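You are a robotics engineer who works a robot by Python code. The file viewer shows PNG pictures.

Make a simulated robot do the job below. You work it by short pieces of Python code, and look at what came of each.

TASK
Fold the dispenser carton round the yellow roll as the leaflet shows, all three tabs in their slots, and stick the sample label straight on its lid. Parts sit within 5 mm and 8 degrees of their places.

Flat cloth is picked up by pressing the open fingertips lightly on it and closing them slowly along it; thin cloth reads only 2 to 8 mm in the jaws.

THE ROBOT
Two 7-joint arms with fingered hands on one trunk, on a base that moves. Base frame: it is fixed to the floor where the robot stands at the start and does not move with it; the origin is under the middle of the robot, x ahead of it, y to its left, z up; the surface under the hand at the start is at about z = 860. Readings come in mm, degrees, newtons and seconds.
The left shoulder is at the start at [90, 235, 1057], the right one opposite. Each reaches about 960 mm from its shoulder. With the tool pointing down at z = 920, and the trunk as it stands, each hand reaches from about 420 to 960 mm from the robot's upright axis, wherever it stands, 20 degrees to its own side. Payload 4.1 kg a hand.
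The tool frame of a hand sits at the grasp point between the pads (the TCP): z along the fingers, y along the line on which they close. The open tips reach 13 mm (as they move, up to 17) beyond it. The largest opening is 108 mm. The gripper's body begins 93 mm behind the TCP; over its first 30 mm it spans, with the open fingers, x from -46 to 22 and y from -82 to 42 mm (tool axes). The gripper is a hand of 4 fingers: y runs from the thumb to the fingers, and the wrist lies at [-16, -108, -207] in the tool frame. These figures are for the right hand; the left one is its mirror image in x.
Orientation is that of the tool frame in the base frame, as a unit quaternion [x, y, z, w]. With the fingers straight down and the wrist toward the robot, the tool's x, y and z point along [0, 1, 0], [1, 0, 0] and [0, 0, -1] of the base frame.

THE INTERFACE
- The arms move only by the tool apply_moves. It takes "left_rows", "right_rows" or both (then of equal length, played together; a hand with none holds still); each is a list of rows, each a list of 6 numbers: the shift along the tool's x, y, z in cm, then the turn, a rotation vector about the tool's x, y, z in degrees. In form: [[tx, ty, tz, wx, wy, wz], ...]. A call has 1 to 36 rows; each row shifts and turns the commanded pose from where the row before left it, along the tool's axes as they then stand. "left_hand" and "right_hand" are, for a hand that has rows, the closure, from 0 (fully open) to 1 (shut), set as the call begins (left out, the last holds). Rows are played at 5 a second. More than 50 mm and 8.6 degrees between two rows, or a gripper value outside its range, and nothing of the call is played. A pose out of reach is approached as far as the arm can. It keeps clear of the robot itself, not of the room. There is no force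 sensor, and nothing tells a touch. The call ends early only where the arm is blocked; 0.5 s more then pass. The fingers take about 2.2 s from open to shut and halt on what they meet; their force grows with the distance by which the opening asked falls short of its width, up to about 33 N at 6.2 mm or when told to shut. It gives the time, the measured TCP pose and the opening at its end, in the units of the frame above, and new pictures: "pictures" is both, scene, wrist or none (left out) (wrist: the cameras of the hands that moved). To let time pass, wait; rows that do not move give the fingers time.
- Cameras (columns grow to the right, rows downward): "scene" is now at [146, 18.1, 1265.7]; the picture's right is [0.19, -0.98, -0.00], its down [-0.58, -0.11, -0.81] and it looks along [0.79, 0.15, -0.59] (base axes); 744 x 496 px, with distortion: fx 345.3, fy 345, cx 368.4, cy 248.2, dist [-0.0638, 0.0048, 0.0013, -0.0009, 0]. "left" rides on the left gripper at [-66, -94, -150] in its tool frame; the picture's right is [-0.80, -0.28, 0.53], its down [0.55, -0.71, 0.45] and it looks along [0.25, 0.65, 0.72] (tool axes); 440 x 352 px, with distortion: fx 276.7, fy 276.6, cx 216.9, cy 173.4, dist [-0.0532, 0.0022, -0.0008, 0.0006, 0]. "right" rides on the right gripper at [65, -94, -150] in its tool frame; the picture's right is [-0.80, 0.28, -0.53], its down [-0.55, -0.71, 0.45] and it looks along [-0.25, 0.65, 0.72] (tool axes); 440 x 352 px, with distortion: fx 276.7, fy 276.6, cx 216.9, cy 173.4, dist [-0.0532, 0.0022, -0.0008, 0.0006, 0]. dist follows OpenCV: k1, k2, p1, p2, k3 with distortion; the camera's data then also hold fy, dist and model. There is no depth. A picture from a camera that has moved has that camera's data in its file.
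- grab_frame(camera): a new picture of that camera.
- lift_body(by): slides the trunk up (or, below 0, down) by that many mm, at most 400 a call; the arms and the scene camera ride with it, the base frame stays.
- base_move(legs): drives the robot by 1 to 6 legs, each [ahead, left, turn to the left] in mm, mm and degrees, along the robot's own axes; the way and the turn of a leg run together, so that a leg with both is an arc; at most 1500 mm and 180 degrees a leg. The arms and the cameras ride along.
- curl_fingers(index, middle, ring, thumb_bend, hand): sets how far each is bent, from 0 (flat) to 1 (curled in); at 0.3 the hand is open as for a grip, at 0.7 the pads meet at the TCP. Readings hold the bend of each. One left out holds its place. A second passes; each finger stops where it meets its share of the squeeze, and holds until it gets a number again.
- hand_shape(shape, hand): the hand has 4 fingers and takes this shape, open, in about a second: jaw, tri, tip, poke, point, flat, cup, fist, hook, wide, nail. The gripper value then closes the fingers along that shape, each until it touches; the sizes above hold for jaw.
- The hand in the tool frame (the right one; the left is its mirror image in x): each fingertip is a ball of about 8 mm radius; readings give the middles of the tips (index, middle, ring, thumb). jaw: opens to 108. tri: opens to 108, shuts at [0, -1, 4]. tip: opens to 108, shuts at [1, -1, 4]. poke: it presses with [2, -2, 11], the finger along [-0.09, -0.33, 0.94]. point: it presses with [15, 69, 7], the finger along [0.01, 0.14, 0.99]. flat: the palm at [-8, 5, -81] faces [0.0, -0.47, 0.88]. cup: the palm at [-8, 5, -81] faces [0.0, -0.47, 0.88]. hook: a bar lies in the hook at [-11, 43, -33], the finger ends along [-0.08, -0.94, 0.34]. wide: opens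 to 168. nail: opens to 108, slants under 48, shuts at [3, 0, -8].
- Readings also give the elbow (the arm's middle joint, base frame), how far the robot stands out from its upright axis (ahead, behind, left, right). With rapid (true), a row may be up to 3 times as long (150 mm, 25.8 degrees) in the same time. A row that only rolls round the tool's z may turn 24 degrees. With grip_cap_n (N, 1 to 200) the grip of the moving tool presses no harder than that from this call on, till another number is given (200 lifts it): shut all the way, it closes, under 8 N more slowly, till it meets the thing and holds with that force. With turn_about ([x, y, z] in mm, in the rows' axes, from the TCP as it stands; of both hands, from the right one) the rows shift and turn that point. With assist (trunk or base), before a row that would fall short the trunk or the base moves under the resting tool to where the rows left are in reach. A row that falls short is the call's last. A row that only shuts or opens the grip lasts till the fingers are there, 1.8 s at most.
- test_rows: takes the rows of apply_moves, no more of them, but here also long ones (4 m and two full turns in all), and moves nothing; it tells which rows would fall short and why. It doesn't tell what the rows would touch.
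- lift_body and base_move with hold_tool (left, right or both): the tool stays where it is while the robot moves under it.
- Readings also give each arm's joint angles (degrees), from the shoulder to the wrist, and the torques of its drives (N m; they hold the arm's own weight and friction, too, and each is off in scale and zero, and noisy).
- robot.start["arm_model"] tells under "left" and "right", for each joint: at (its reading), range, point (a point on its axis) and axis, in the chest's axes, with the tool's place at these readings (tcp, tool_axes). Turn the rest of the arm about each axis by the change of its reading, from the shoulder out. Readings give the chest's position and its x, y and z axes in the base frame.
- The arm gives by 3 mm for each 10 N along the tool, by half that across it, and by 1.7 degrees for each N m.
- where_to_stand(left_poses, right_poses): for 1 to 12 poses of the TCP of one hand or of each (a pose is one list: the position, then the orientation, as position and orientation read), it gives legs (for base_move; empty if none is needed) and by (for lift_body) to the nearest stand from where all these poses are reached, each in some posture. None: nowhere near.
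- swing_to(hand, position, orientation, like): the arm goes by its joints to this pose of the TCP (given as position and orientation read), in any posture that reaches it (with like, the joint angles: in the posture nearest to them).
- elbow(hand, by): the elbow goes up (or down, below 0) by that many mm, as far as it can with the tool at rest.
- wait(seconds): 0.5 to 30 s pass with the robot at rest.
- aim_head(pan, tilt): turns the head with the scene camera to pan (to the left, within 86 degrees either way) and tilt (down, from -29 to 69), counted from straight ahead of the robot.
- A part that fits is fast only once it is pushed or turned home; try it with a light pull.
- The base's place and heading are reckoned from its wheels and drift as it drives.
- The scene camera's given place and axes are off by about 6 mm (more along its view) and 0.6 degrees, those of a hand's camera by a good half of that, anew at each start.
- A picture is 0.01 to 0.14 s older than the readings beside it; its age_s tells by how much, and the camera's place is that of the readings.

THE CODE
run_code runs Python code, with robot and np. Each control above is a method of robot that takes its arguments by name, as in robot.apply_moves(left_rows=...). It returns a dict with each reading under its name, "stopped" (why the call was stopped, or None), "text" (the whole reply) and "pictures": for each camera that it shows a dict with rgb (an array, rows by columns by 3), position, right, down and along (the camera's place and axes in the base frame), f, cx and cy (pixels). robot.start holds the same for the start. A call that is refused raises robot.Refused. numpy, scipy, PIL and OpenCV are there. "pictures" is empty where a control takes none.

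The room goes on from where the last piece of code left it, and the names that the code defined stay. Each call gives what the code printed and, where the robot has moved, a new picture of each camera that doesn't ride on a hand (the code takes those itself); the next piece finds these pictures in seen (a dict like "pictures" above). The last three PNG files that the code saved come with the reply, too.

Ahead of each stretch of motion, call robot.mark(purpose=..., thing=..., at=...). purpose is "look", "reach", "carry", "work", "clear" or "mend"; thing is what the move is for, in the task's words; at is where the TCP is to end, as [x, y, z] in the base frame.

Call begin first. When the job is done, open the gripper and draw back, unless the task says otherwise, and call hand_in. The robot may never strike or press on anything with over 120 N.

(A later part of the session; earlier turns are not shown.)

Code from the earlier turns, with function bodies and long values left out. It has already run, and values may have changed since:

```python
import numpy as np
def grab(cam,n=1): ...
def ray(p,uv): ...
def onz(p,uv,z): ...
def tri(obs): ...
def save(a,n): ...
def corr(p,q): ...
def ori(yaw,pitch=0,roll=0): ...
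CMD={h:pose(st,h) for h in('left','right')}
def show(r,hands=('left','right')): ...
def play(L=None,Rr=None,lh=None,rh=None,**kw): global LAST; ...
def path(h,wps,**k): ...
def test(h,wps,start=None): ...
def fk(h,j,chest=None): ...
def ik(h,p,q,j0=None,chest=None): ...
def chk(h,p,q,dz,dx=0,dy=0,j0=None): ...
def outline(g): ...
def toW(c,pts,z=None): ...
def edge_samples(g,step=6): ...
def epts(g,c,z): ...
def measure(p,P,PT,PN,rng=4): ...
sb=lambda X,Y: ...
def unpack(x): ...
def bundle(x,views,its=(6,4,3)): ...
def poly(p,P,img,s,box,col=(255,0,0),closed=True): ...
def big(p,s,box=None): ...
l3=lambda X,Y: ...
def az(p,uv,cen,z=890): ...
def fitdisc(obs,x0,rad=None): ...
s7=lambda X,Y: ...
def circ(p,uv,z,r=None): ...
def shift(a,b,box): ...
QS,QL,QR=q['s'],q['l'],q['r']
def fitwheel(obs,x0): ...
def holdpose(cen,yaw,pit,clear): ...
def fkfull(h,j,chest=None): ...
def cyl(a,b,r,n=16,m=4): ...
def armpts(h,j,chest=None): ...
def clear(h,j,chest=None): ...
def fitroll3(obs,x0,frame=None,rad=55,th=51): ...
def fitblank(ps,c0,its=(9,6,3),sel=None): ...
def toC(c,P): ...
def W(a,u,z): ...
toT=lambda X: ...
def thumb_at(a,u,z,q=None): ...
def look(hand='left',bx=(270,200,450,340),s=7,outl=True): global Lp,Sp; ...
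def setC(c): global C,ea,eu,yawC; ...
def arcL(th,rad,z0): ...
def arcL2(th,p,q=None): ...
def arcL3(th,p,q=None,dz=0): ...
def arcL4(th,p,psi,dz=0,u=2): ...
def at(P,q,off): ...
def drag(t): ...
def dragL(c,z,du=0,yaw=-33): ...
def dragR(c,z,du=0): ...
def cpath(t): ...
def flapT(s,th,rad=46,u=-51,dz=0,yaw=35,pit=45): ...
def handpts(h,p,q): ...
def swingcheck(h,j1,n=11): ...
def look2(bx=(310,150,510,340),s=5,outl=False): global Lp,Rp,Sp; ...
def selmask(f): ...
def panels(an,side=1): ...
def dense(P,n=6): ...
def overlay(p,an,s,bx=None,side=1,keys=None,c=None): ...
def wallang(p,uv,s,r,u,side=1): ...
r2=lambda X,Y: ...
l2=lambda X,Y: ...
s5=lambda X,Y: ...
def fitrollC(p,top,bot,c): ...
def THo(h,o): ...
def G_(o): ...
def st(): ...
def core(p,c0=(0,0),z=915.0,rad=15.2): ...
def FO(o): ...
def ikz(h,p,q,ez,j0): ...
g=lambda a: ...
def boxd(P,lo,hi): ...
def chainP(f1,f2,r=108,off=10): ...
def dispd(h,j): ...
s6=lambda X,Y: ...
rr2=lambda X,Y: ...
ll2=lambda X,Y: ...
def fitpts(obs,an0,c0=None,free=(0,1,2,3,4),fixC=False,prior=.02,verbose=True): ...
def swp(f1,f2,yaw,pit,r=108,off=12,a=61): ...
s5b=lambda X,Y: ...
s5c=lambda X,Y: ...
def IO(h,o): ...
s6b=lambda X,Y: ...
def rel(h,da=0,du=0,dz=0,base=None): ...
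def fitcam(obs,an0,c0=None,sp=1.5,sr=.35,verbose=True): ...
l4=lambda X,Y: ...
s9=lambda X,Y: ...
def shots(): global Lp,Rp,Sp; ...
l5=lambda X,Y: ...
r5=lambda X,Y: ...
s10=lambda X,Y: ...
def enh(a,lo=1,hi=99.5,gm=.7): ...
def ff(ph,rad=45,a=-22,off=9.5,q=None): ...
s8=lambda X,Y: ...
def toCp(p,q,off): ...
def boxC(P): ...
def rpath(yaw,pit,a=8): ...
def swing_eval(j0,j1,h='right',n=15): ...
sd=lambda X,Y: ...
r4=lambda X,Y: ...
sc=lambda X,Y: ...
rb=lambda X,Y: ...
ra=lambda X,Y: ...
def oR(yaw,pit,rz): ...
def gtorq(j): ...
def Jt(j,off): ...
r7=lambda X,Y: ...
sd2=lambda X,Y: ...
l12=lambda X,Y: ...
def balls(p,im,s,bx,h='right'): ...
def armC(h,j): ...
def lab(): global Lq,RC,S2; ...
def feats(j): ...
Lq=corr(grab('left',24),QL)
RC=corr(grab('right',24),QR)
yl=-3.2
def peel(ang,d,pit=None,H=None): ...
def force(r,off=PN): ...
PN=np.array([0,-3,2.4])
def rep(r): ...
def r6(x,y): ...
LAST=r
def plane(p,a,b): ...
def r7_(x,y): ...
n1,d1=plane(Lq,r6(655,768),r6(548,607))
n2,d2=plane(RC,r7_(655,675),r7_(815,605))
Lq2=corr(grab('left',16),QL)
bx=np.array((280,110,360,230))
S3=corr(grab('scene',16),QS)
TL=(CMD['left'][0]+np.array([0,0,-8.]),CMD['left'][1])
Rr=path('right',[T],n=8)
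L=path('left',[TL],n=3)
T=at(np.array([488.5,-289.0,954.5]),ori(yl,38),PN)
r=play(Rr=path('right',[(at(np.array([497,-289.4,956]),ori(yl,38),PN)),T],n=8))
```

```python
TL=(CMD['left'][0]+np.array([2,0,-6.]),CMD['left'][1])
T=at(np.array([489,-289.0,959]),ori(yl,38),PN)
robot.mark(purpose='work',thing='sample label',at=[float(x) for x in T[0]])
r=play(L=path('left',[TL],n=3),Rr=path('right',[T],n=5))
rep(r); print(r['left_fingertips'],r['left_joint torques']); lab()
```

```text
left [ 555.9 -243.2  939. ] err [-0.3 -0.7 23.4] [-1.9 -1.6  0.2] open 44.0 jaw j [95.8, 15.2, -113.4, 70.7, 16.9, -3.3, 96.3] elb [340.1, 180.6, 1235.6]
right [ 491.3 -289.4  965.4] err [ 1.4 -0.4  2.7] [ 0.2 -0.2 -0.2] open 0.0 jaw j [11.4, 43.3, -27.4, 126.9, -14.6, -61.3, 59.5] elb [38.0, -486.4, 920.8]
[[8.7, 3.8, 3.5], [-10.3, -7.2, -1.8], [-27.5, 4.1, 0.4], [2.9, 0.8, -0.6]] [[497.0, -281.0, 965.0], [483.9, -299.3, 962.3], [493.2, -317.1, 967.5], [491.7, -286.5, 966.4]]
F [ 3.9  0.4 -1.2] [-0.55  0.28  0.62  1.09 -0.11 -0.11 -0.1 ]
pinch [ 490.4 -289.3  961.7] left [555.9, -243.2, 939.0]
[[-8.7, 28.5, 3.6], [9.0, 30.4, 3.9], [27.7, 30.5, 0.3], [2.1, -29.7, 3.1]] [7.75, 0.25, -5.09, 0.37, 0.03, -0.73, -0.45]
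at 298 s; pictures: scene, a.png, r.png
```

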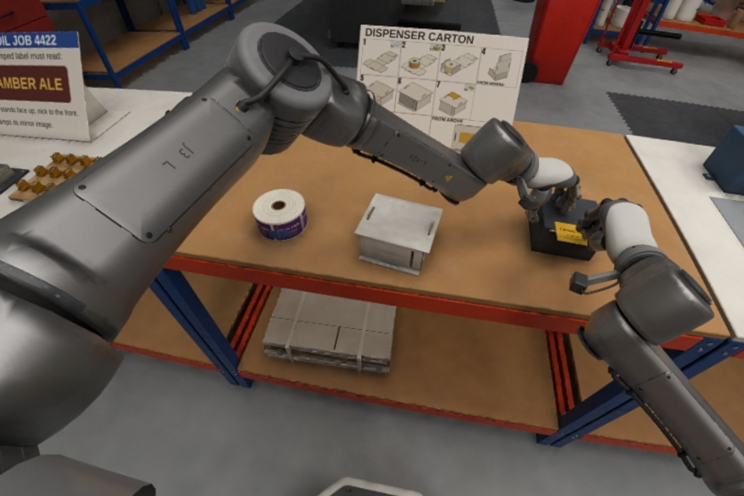

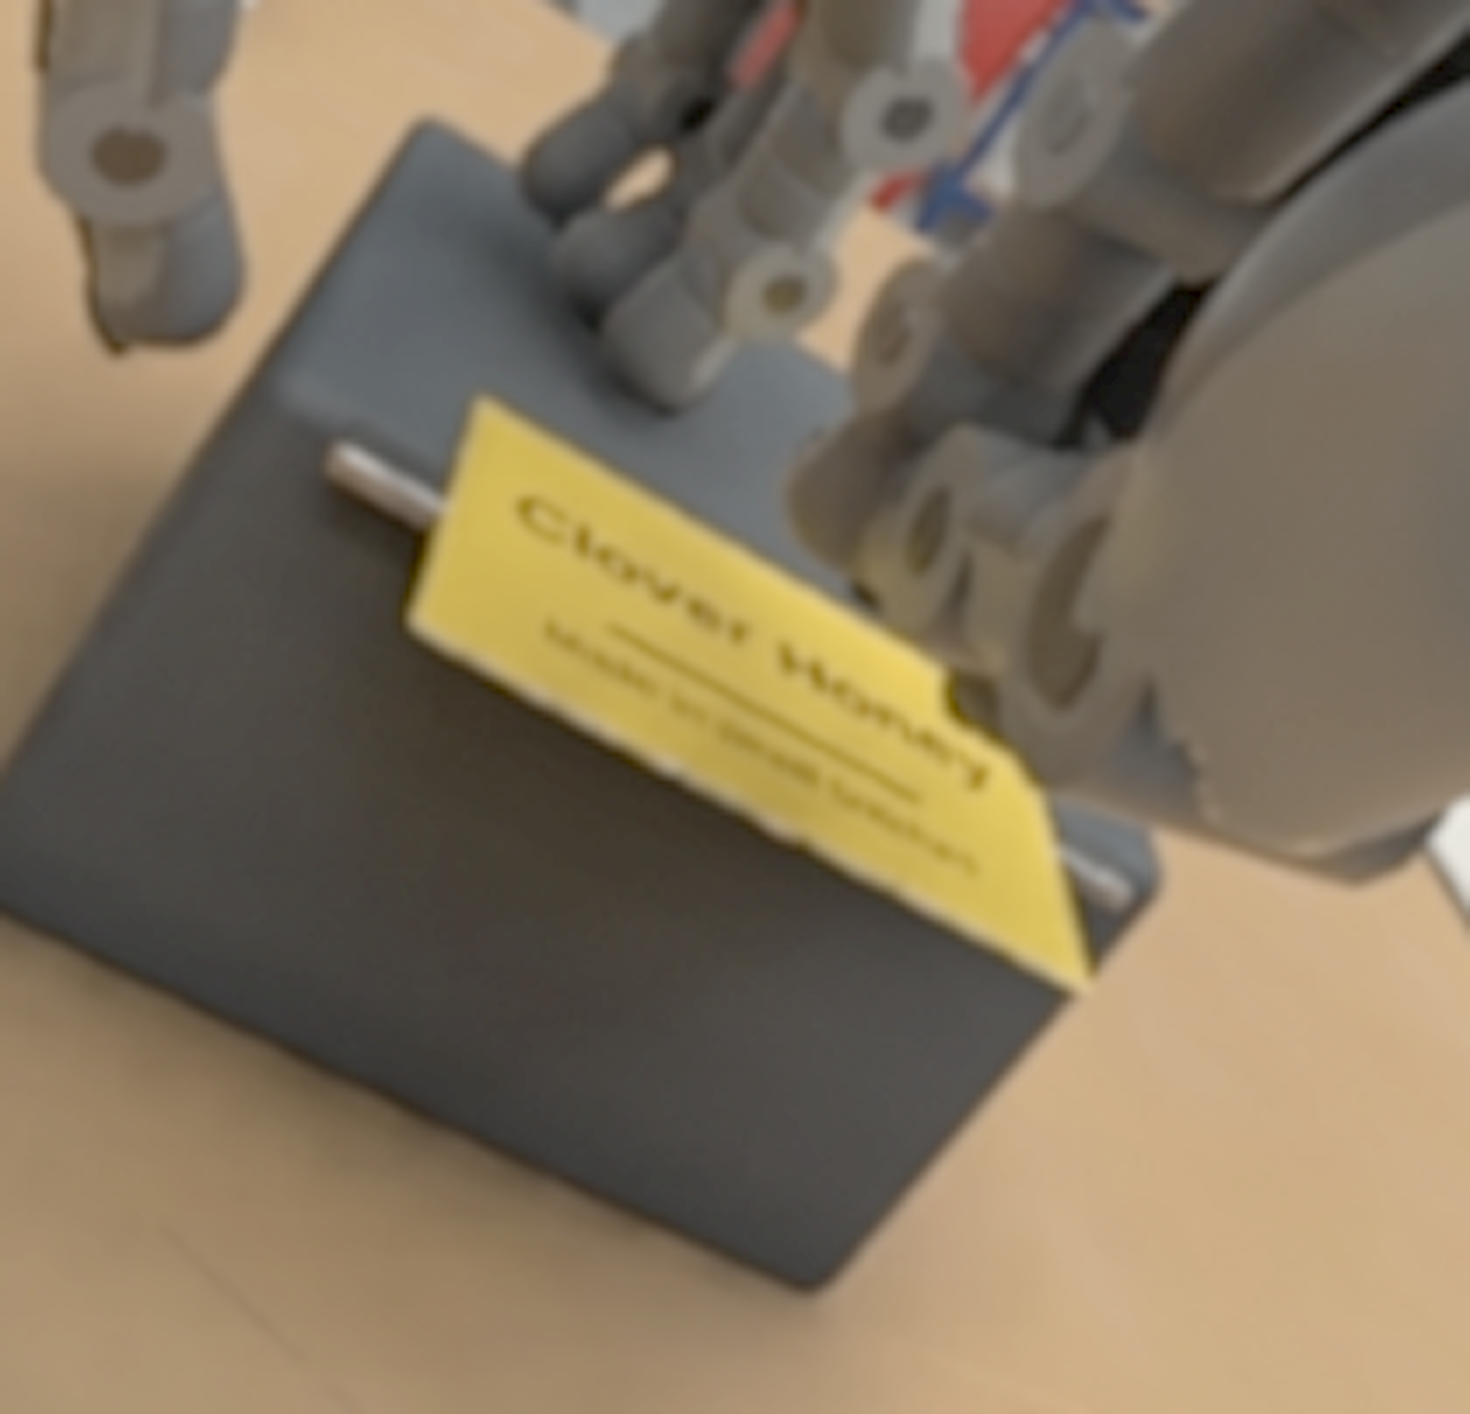

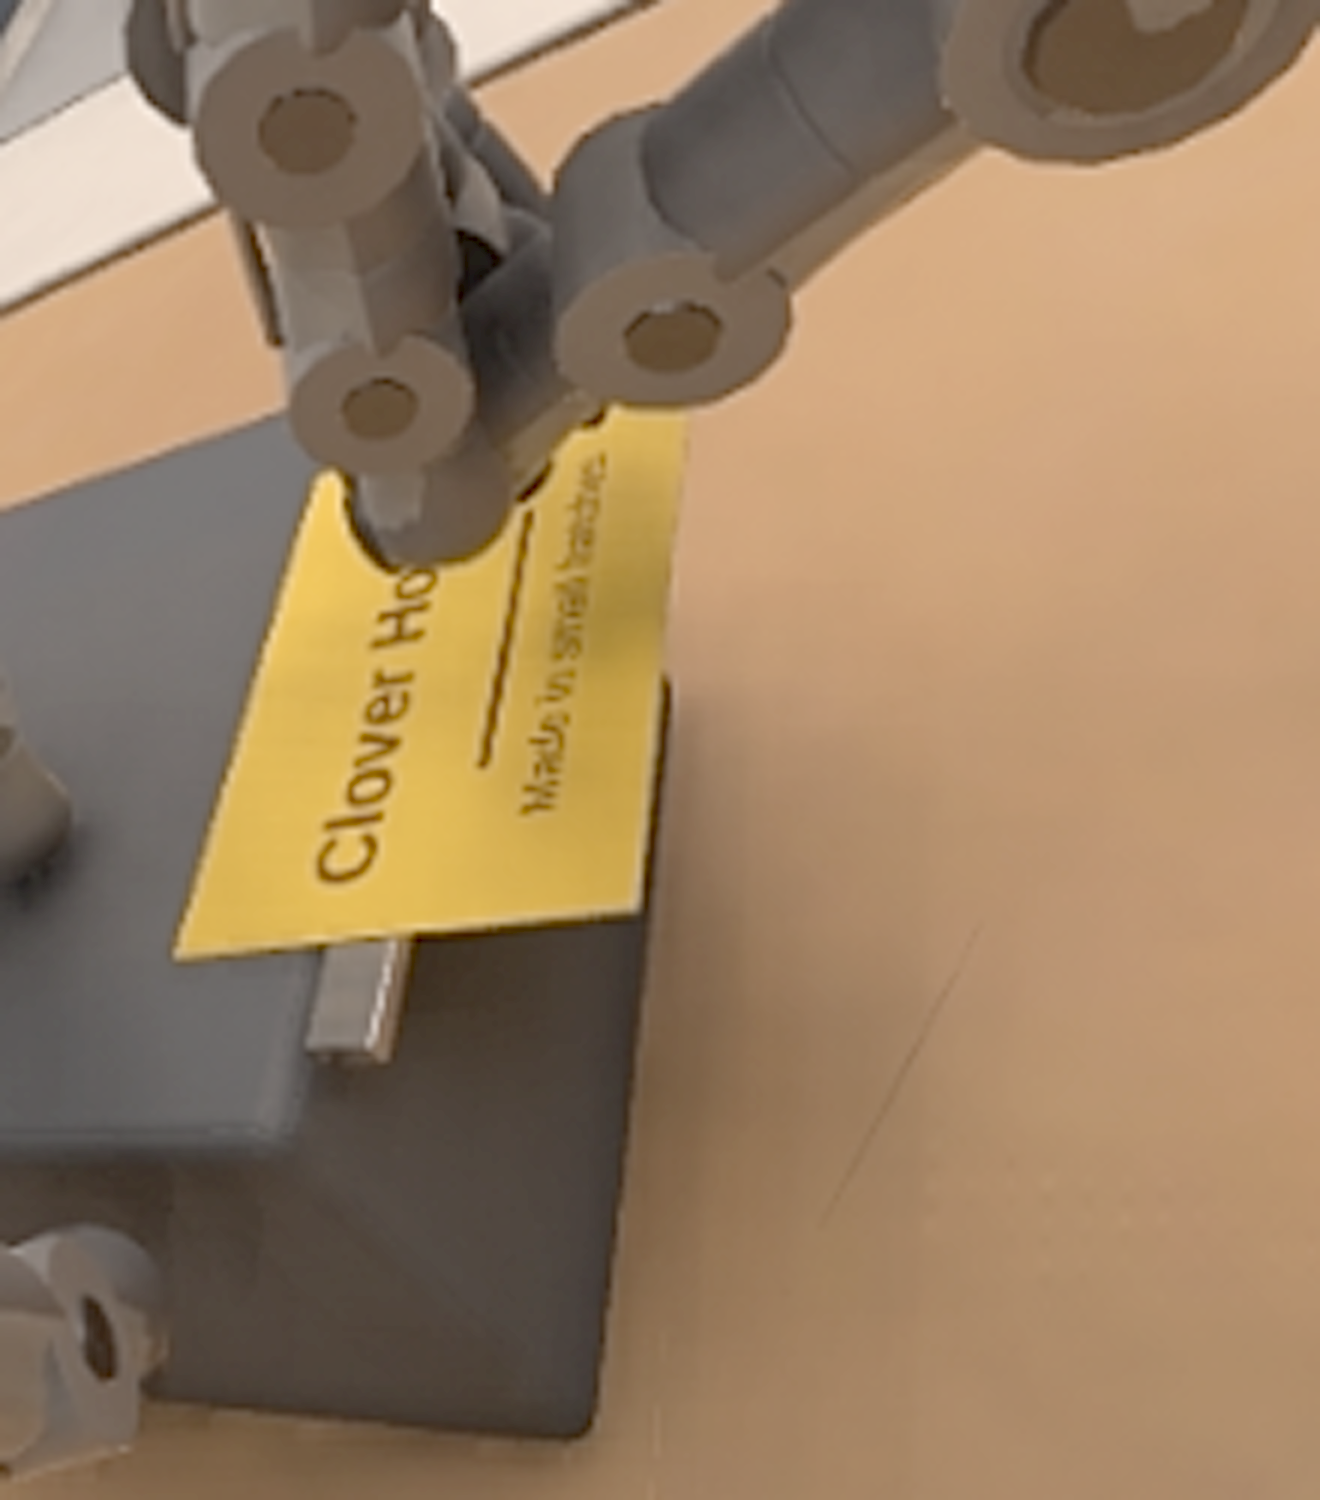

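```python
def r7p(x,y): return np.array([x/7+80-.5,y/7+150-.5])
for nm,a_,b_ in [('frontL',(640,912),(407,625)),('farL',(175,958),(482,396)),('frontR',(688,400),(1090,995)),('barFL',(387,1052),(328,462))]:
    X,e=tri([(Lq,r6(*a_)),(RC,r7p(*b_))]); print(nm,X.round(1),e, onz(RC,r7p(*b_),935.8).round(1))
TL=(CMD['left'][0]+np.array([-2,0,9.]),CMD['left'][1])
Tg=(np.array([489.6,-313.3,938.0]),ori(yl,70))
wps=[((474,-300,963),ori(yl,52)),((467,-311,947),ori(yl,67)),((472,-312.5,938.5),ori(yl,70)),Tg]
test('right',wps)
robot.mark(purpose='mend',thing='sample label',at=[float(x) for x in Tg[0]])
r=play(L=path('left',[TL],n=3),Rr=path('right',wps,v=50,w=25),rh=G_(20))
rep(r); lab()
```

```text
frontL [ 486.6 -250.3  935.2] [np.float64(0.1), np.float64(0.1)] [[ 485.7 -250.2  935.8]]
farL [ 536.5 -253.   936. ] [np.float64(0.1), np.float64(0.1)] [[ 537.3 -253.3  935.8]]
frontR [ 485.1 -326.7  932.3] [np.float64(2.2), np.float64(2.2)] [[ 482.3 -325.8  935.8]]
barFL [ 510.8 -239.9  933.2] [np.float64(0.2), np.float64(0.2)] [[ 505.5 -239.1  935.8]]
every row is in reach
right fingertips at the last pose, as now bent (base frame): [[496.0, -306.0, 941.0], [485.0, -324.0, 933.0], [490.0, -342.0, 943.0], [490.0, -311.0, 941.0]]
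left [ 553.5 -242.6  938.9] err [-0.7 -0.1 14.3] [-1.1 -1.1  0.2] open 44.0 jaw j [97.3, 15.1, -114.7, 71.7, 18.0, -3.6, 97.1] elb [338.9, 178.1, 1245.8]
right [ 491.4 -314.4  939.4] err [ 1.8 -1.1  1.4] [ 0.2 -0.2 -0.1] open 18.6 jaw j [-1.5, -6.2, 13.6, 104.3, -67.9, 13.1, 65.4] elb [-41.7, -204.8, 817.1]
[[9.7, 16.8, 4.1], [-9.7, 17.7, 4.2], [-28.4, 17.8, -0.7], [-0.7, -18.2, 3.0]] [[501.5, -305.3, 953.9], [500.8, -324.7, 954.6], [495.1, -343.1, 956.3], [488.0, -314.8, 921.3]]
F [ 1.2  0.9 -1.5] [-0.1   1.29 -0.33  1.71 -0.2  -0.16 -0.01]
pinch [ 492.6 -314.5  935.8] left [553.5, -242.6, 938.9]
at 301 s; pictures: scene, a.png, r.png
```

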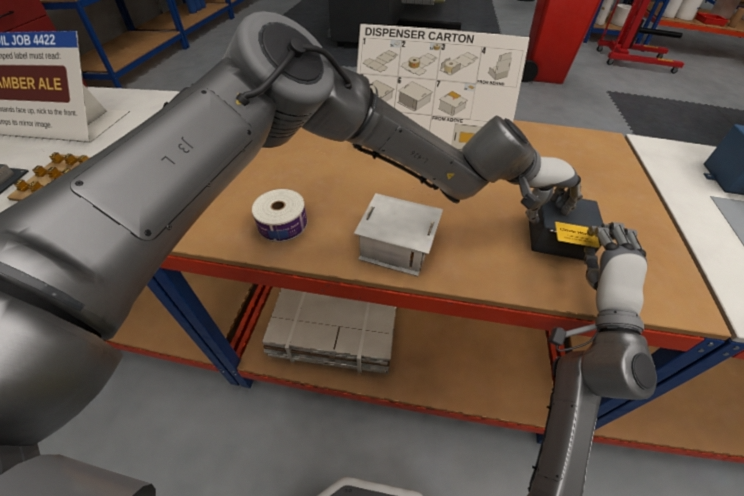

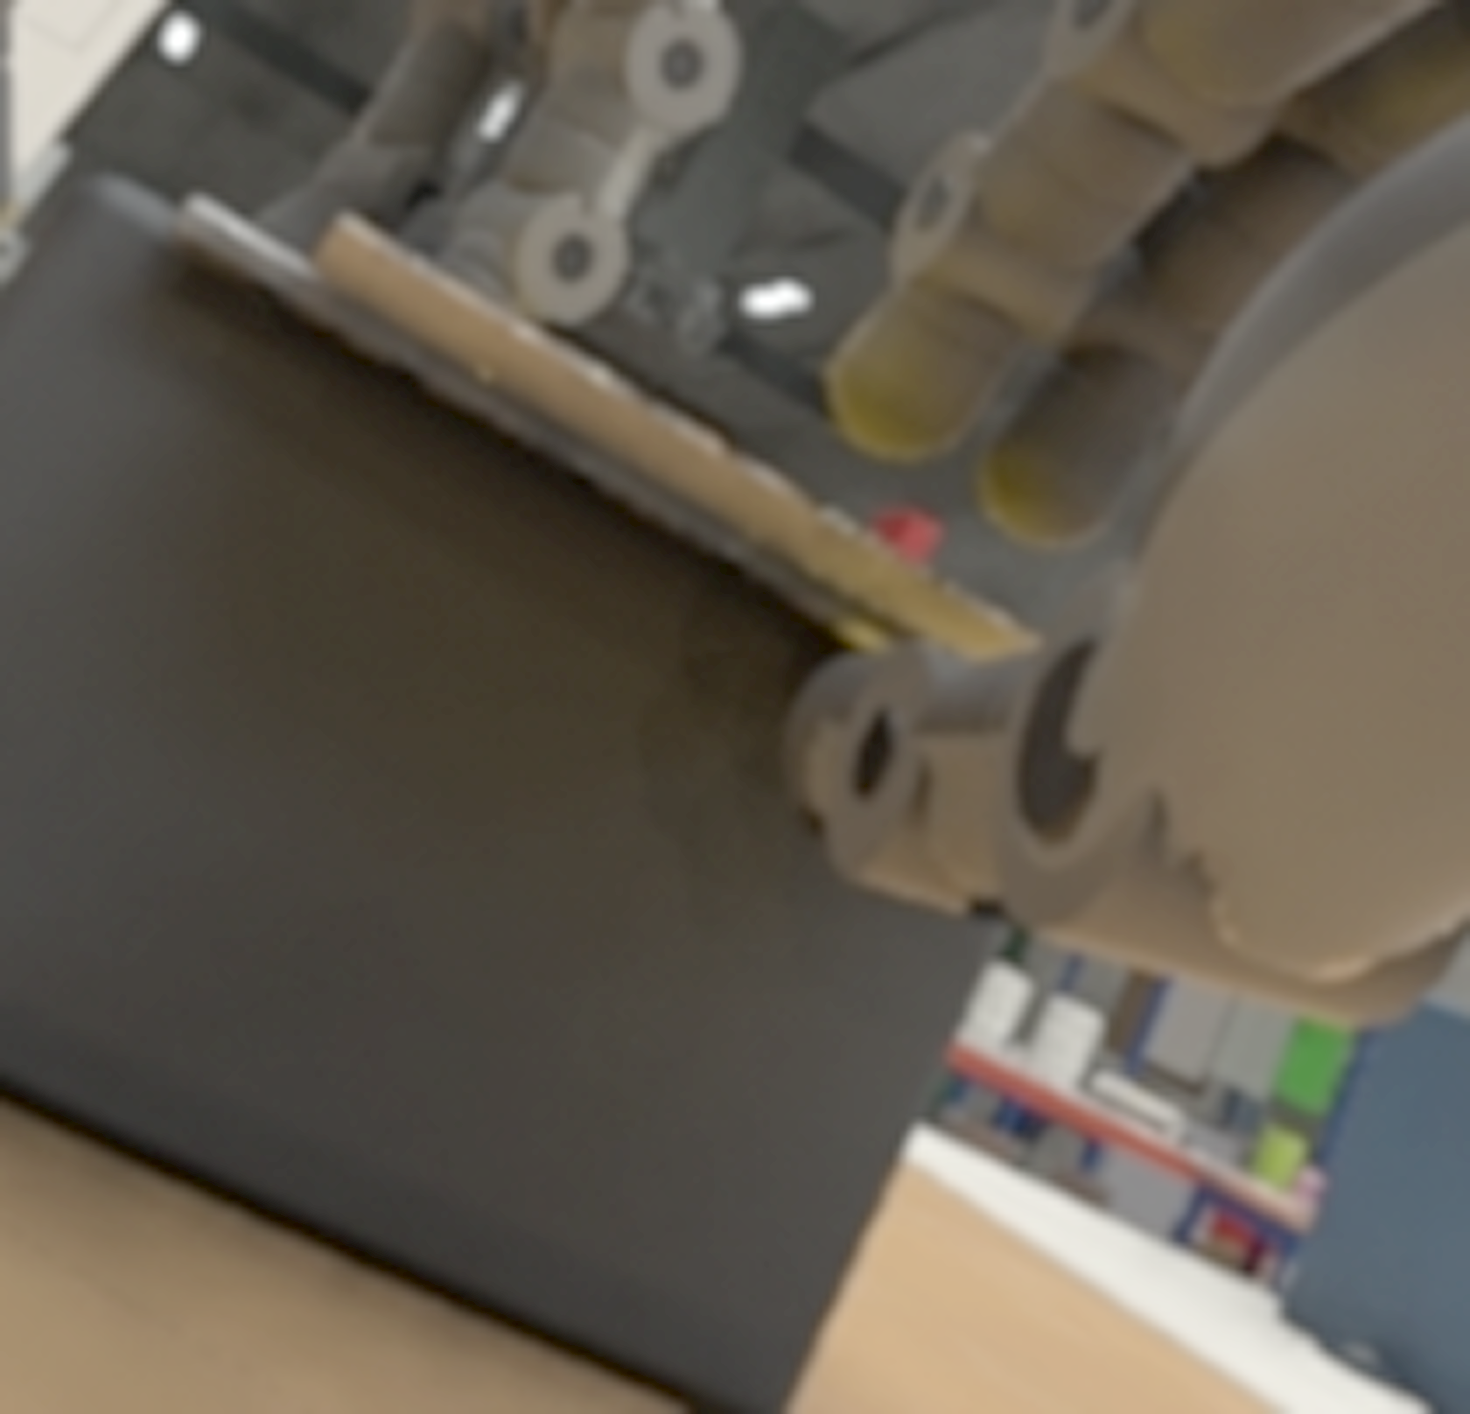

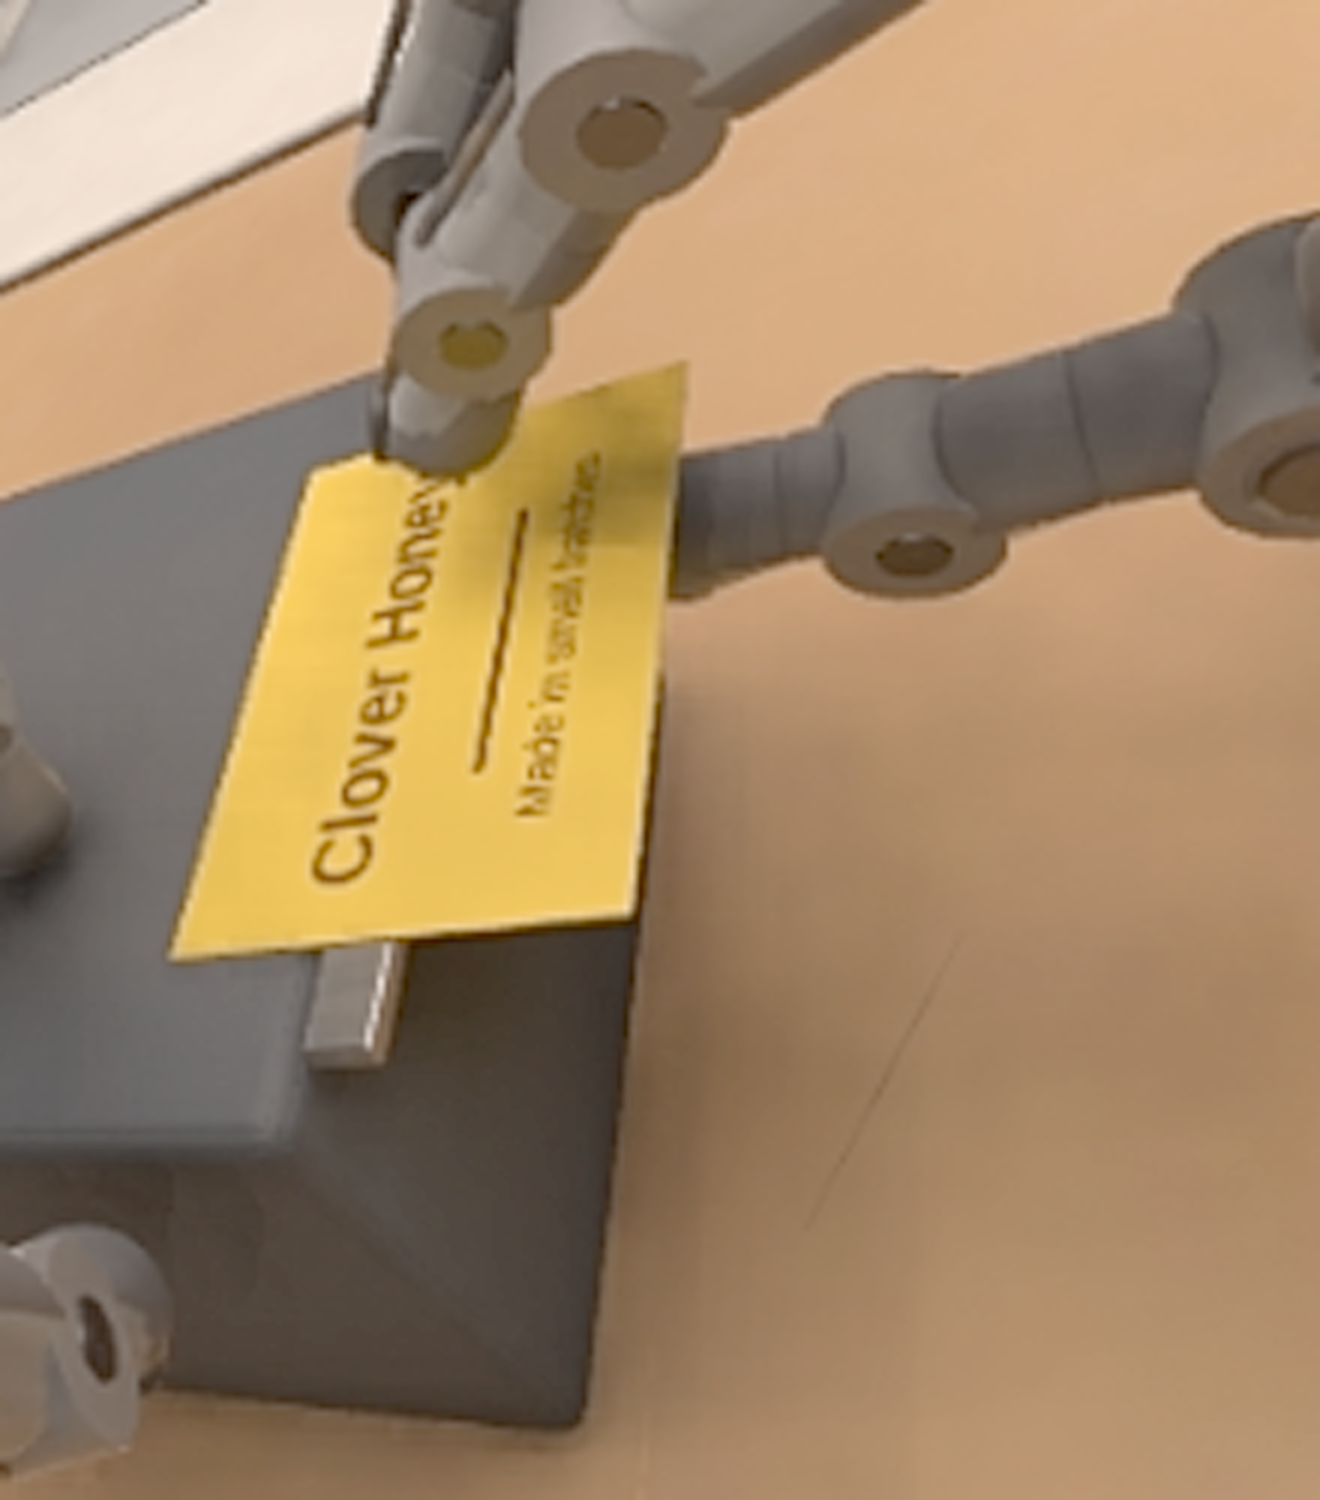

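```python
Tg=(np.array([488.8,-311.0,938.5]),ori(yl,70))
robot.mark(purpose='reach',thing='sample label',at=[float(x) for x in Tg[0]])
r=play(Rr=[Tg])
r=play(Rr=[Tg],rh=1)
rep(r); lab()
```

```text
right [ 489.1 -312.6  940.6] err [ 0.3 -1.6  2.1] [ 0.2 -0.2 -0.1] open 18.6 jaw j [-1.9, -5.7, 12.5, 104.8, -66.3, 12.0, 64.0] elb [-47.1, -211.0, 815.6]
right [ 489.1 -312.4  938.8] err [ 0.3 -1.4  0.3] [ 0.3 -0.2  0.1] open 0.1 jaw j [-1.9, -5.8, 12.6, 104.7, -66.2, 12.2, 64.0] elb [-47.1, -211.0, 815.6]
[[7.7, 5.2, 3.5], [-9.9, 6.8, 4.3], [-28.1, 2.7, 0.4], [0.5, -6.2, 2.1]] [[494.6, -305.0, 942.6], [494.9, -322.7, 943.7], [488.8, -340.5, 941.0], [489.0, -311.9, 932.3]]
F [ 3.8  1.3 -2.8] [ 0.06  1.1   0.79  2.19  0.02  0.1  -0.13]
pinch [ 490.3 -312.4  935.2] left [554.0, -242.8, 938.5]
at 303 s; pictures: scene, a.png, r.png
```

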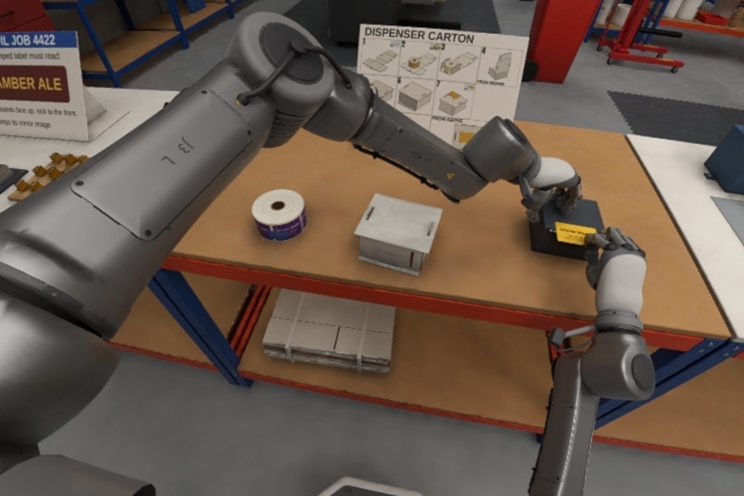

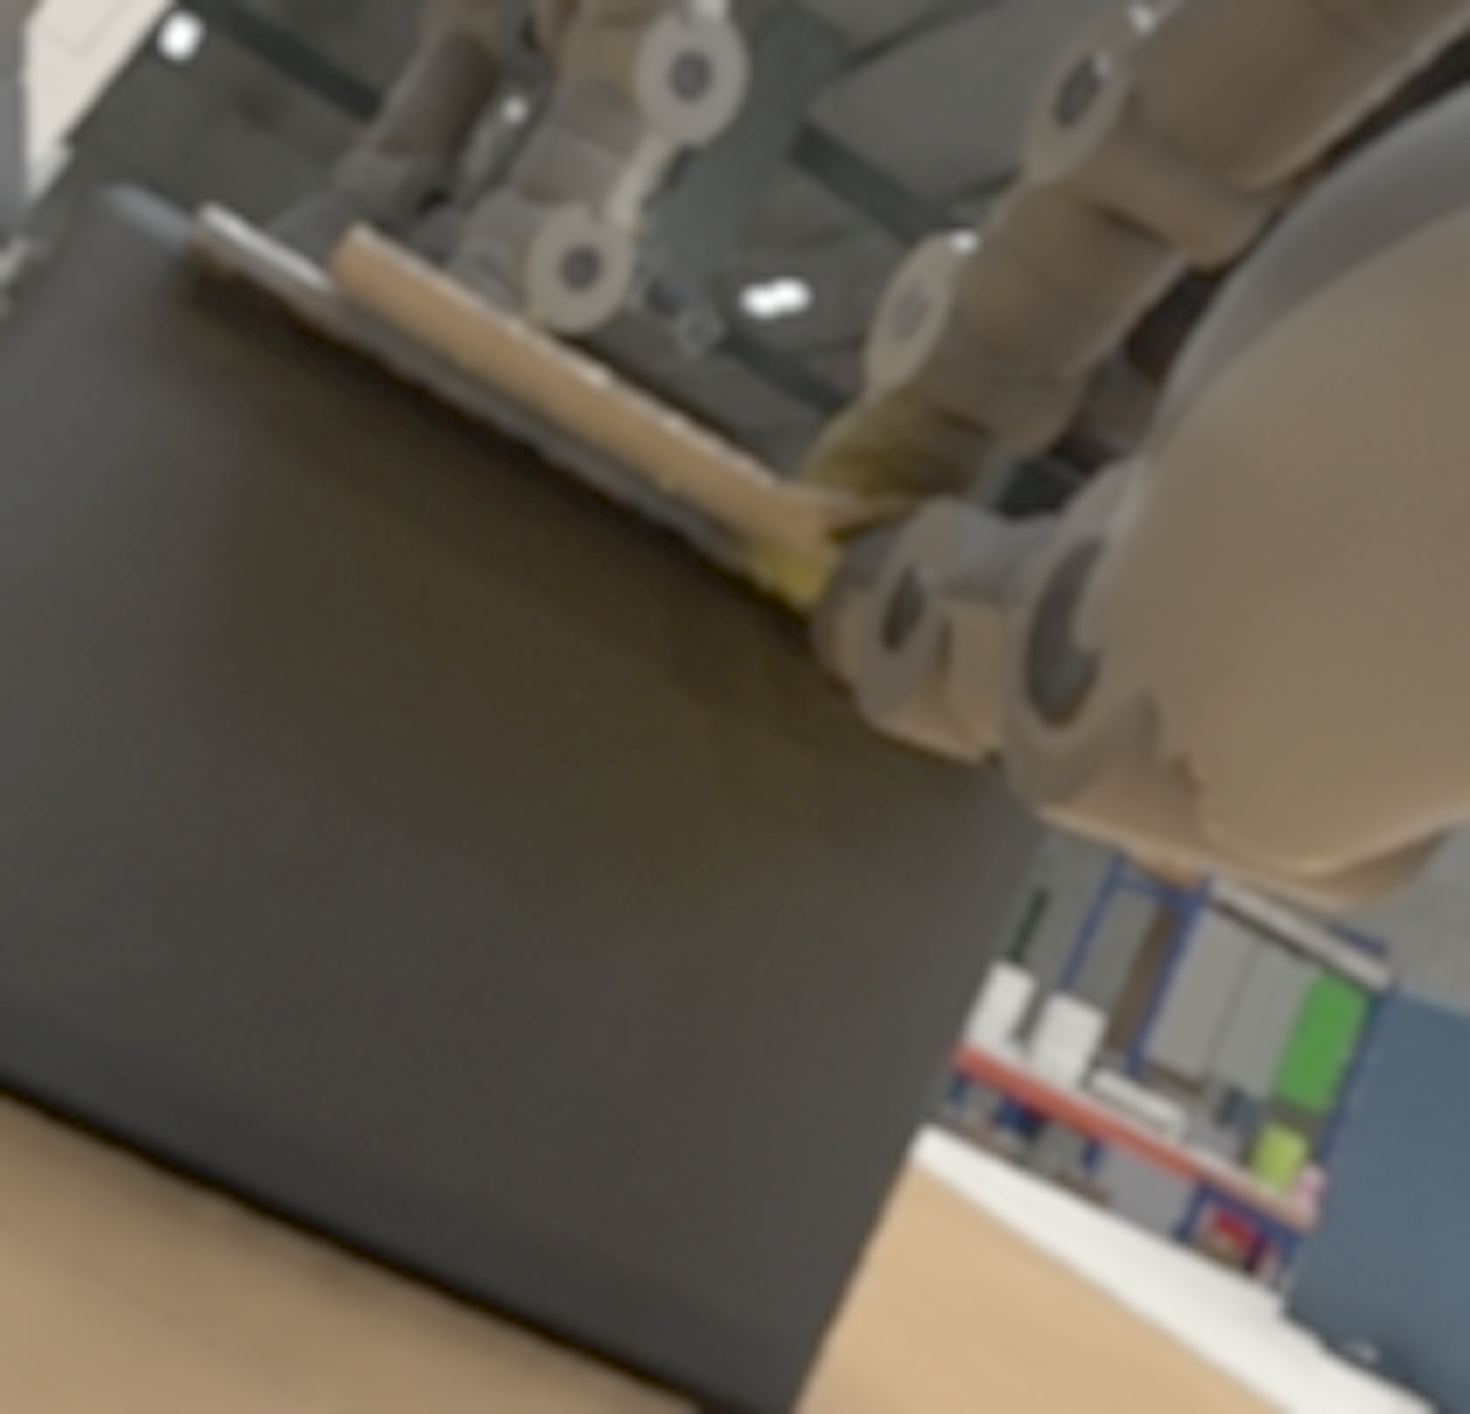

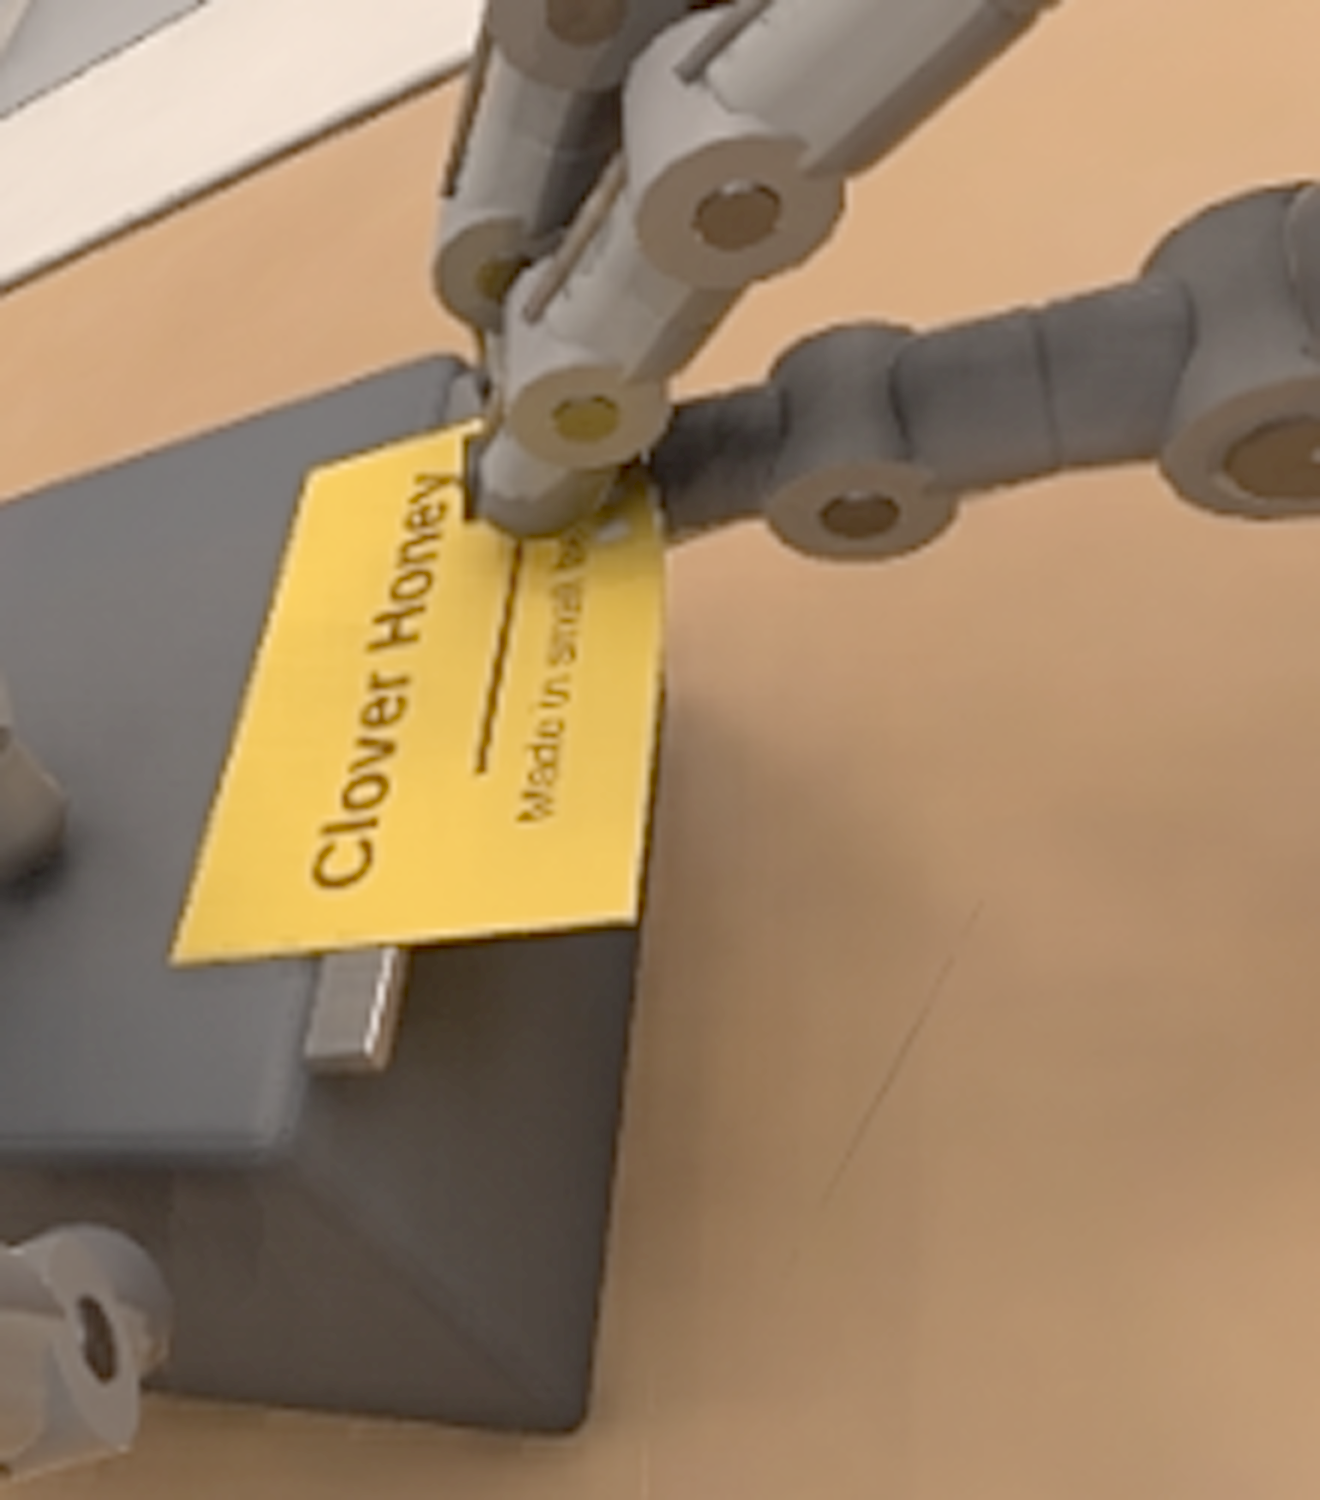

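```python
PN=np.array([0,-0.2,3.])
T=at(np.array([493,-311.0,945.5]),ori(yl,58),PN)
test('right',[T])
robot.mark(purpose='work',thing='sample label',at=[float(x) for x in T[0]])
r=play(Rr=path('right',[T],n=7))
rep(r); lab()
```

```text
every row is in reach
right fingertips at the last pose, as now bent (base frame): [[498.0, -304.0, 951.0], [497.0, -322.0, 952.0], [491.0, -340.0, 950.0], [490.0, -311.0, 942.0]]
right [ 490.5 -311.7  950.3] err [-0.1 -0.8  3. ] [ 0.  -0.5 -0.4] open 0.1 jaw j [-1.8, 25.9, -13.7, 114.4, -47.9, -26.8, 68.9] elb [-44.5, -400.6, 850.4]
[[7.7, 5.2, 3.5], [-9.9, 6.8, 4.3], [-28.1, 2.7, 0.4], [2.1, -4.4, 2.0]] [[496.7, -304.4, 952.9], [497.1, -322.0, 953.8], [490.5, -339.9, 952.4], [490.0, -309.6, 945.5]]
F [ 2.   0.3 -2.1] [ 0.55 -0.44  0.79  1.75 -0.13  0.07 -0.04]
pinch [ 492.9 -311.9  948.6] left [554.5, -243.3, 938.7]
at 305 s; pictures: scene, a.png, r.png
```

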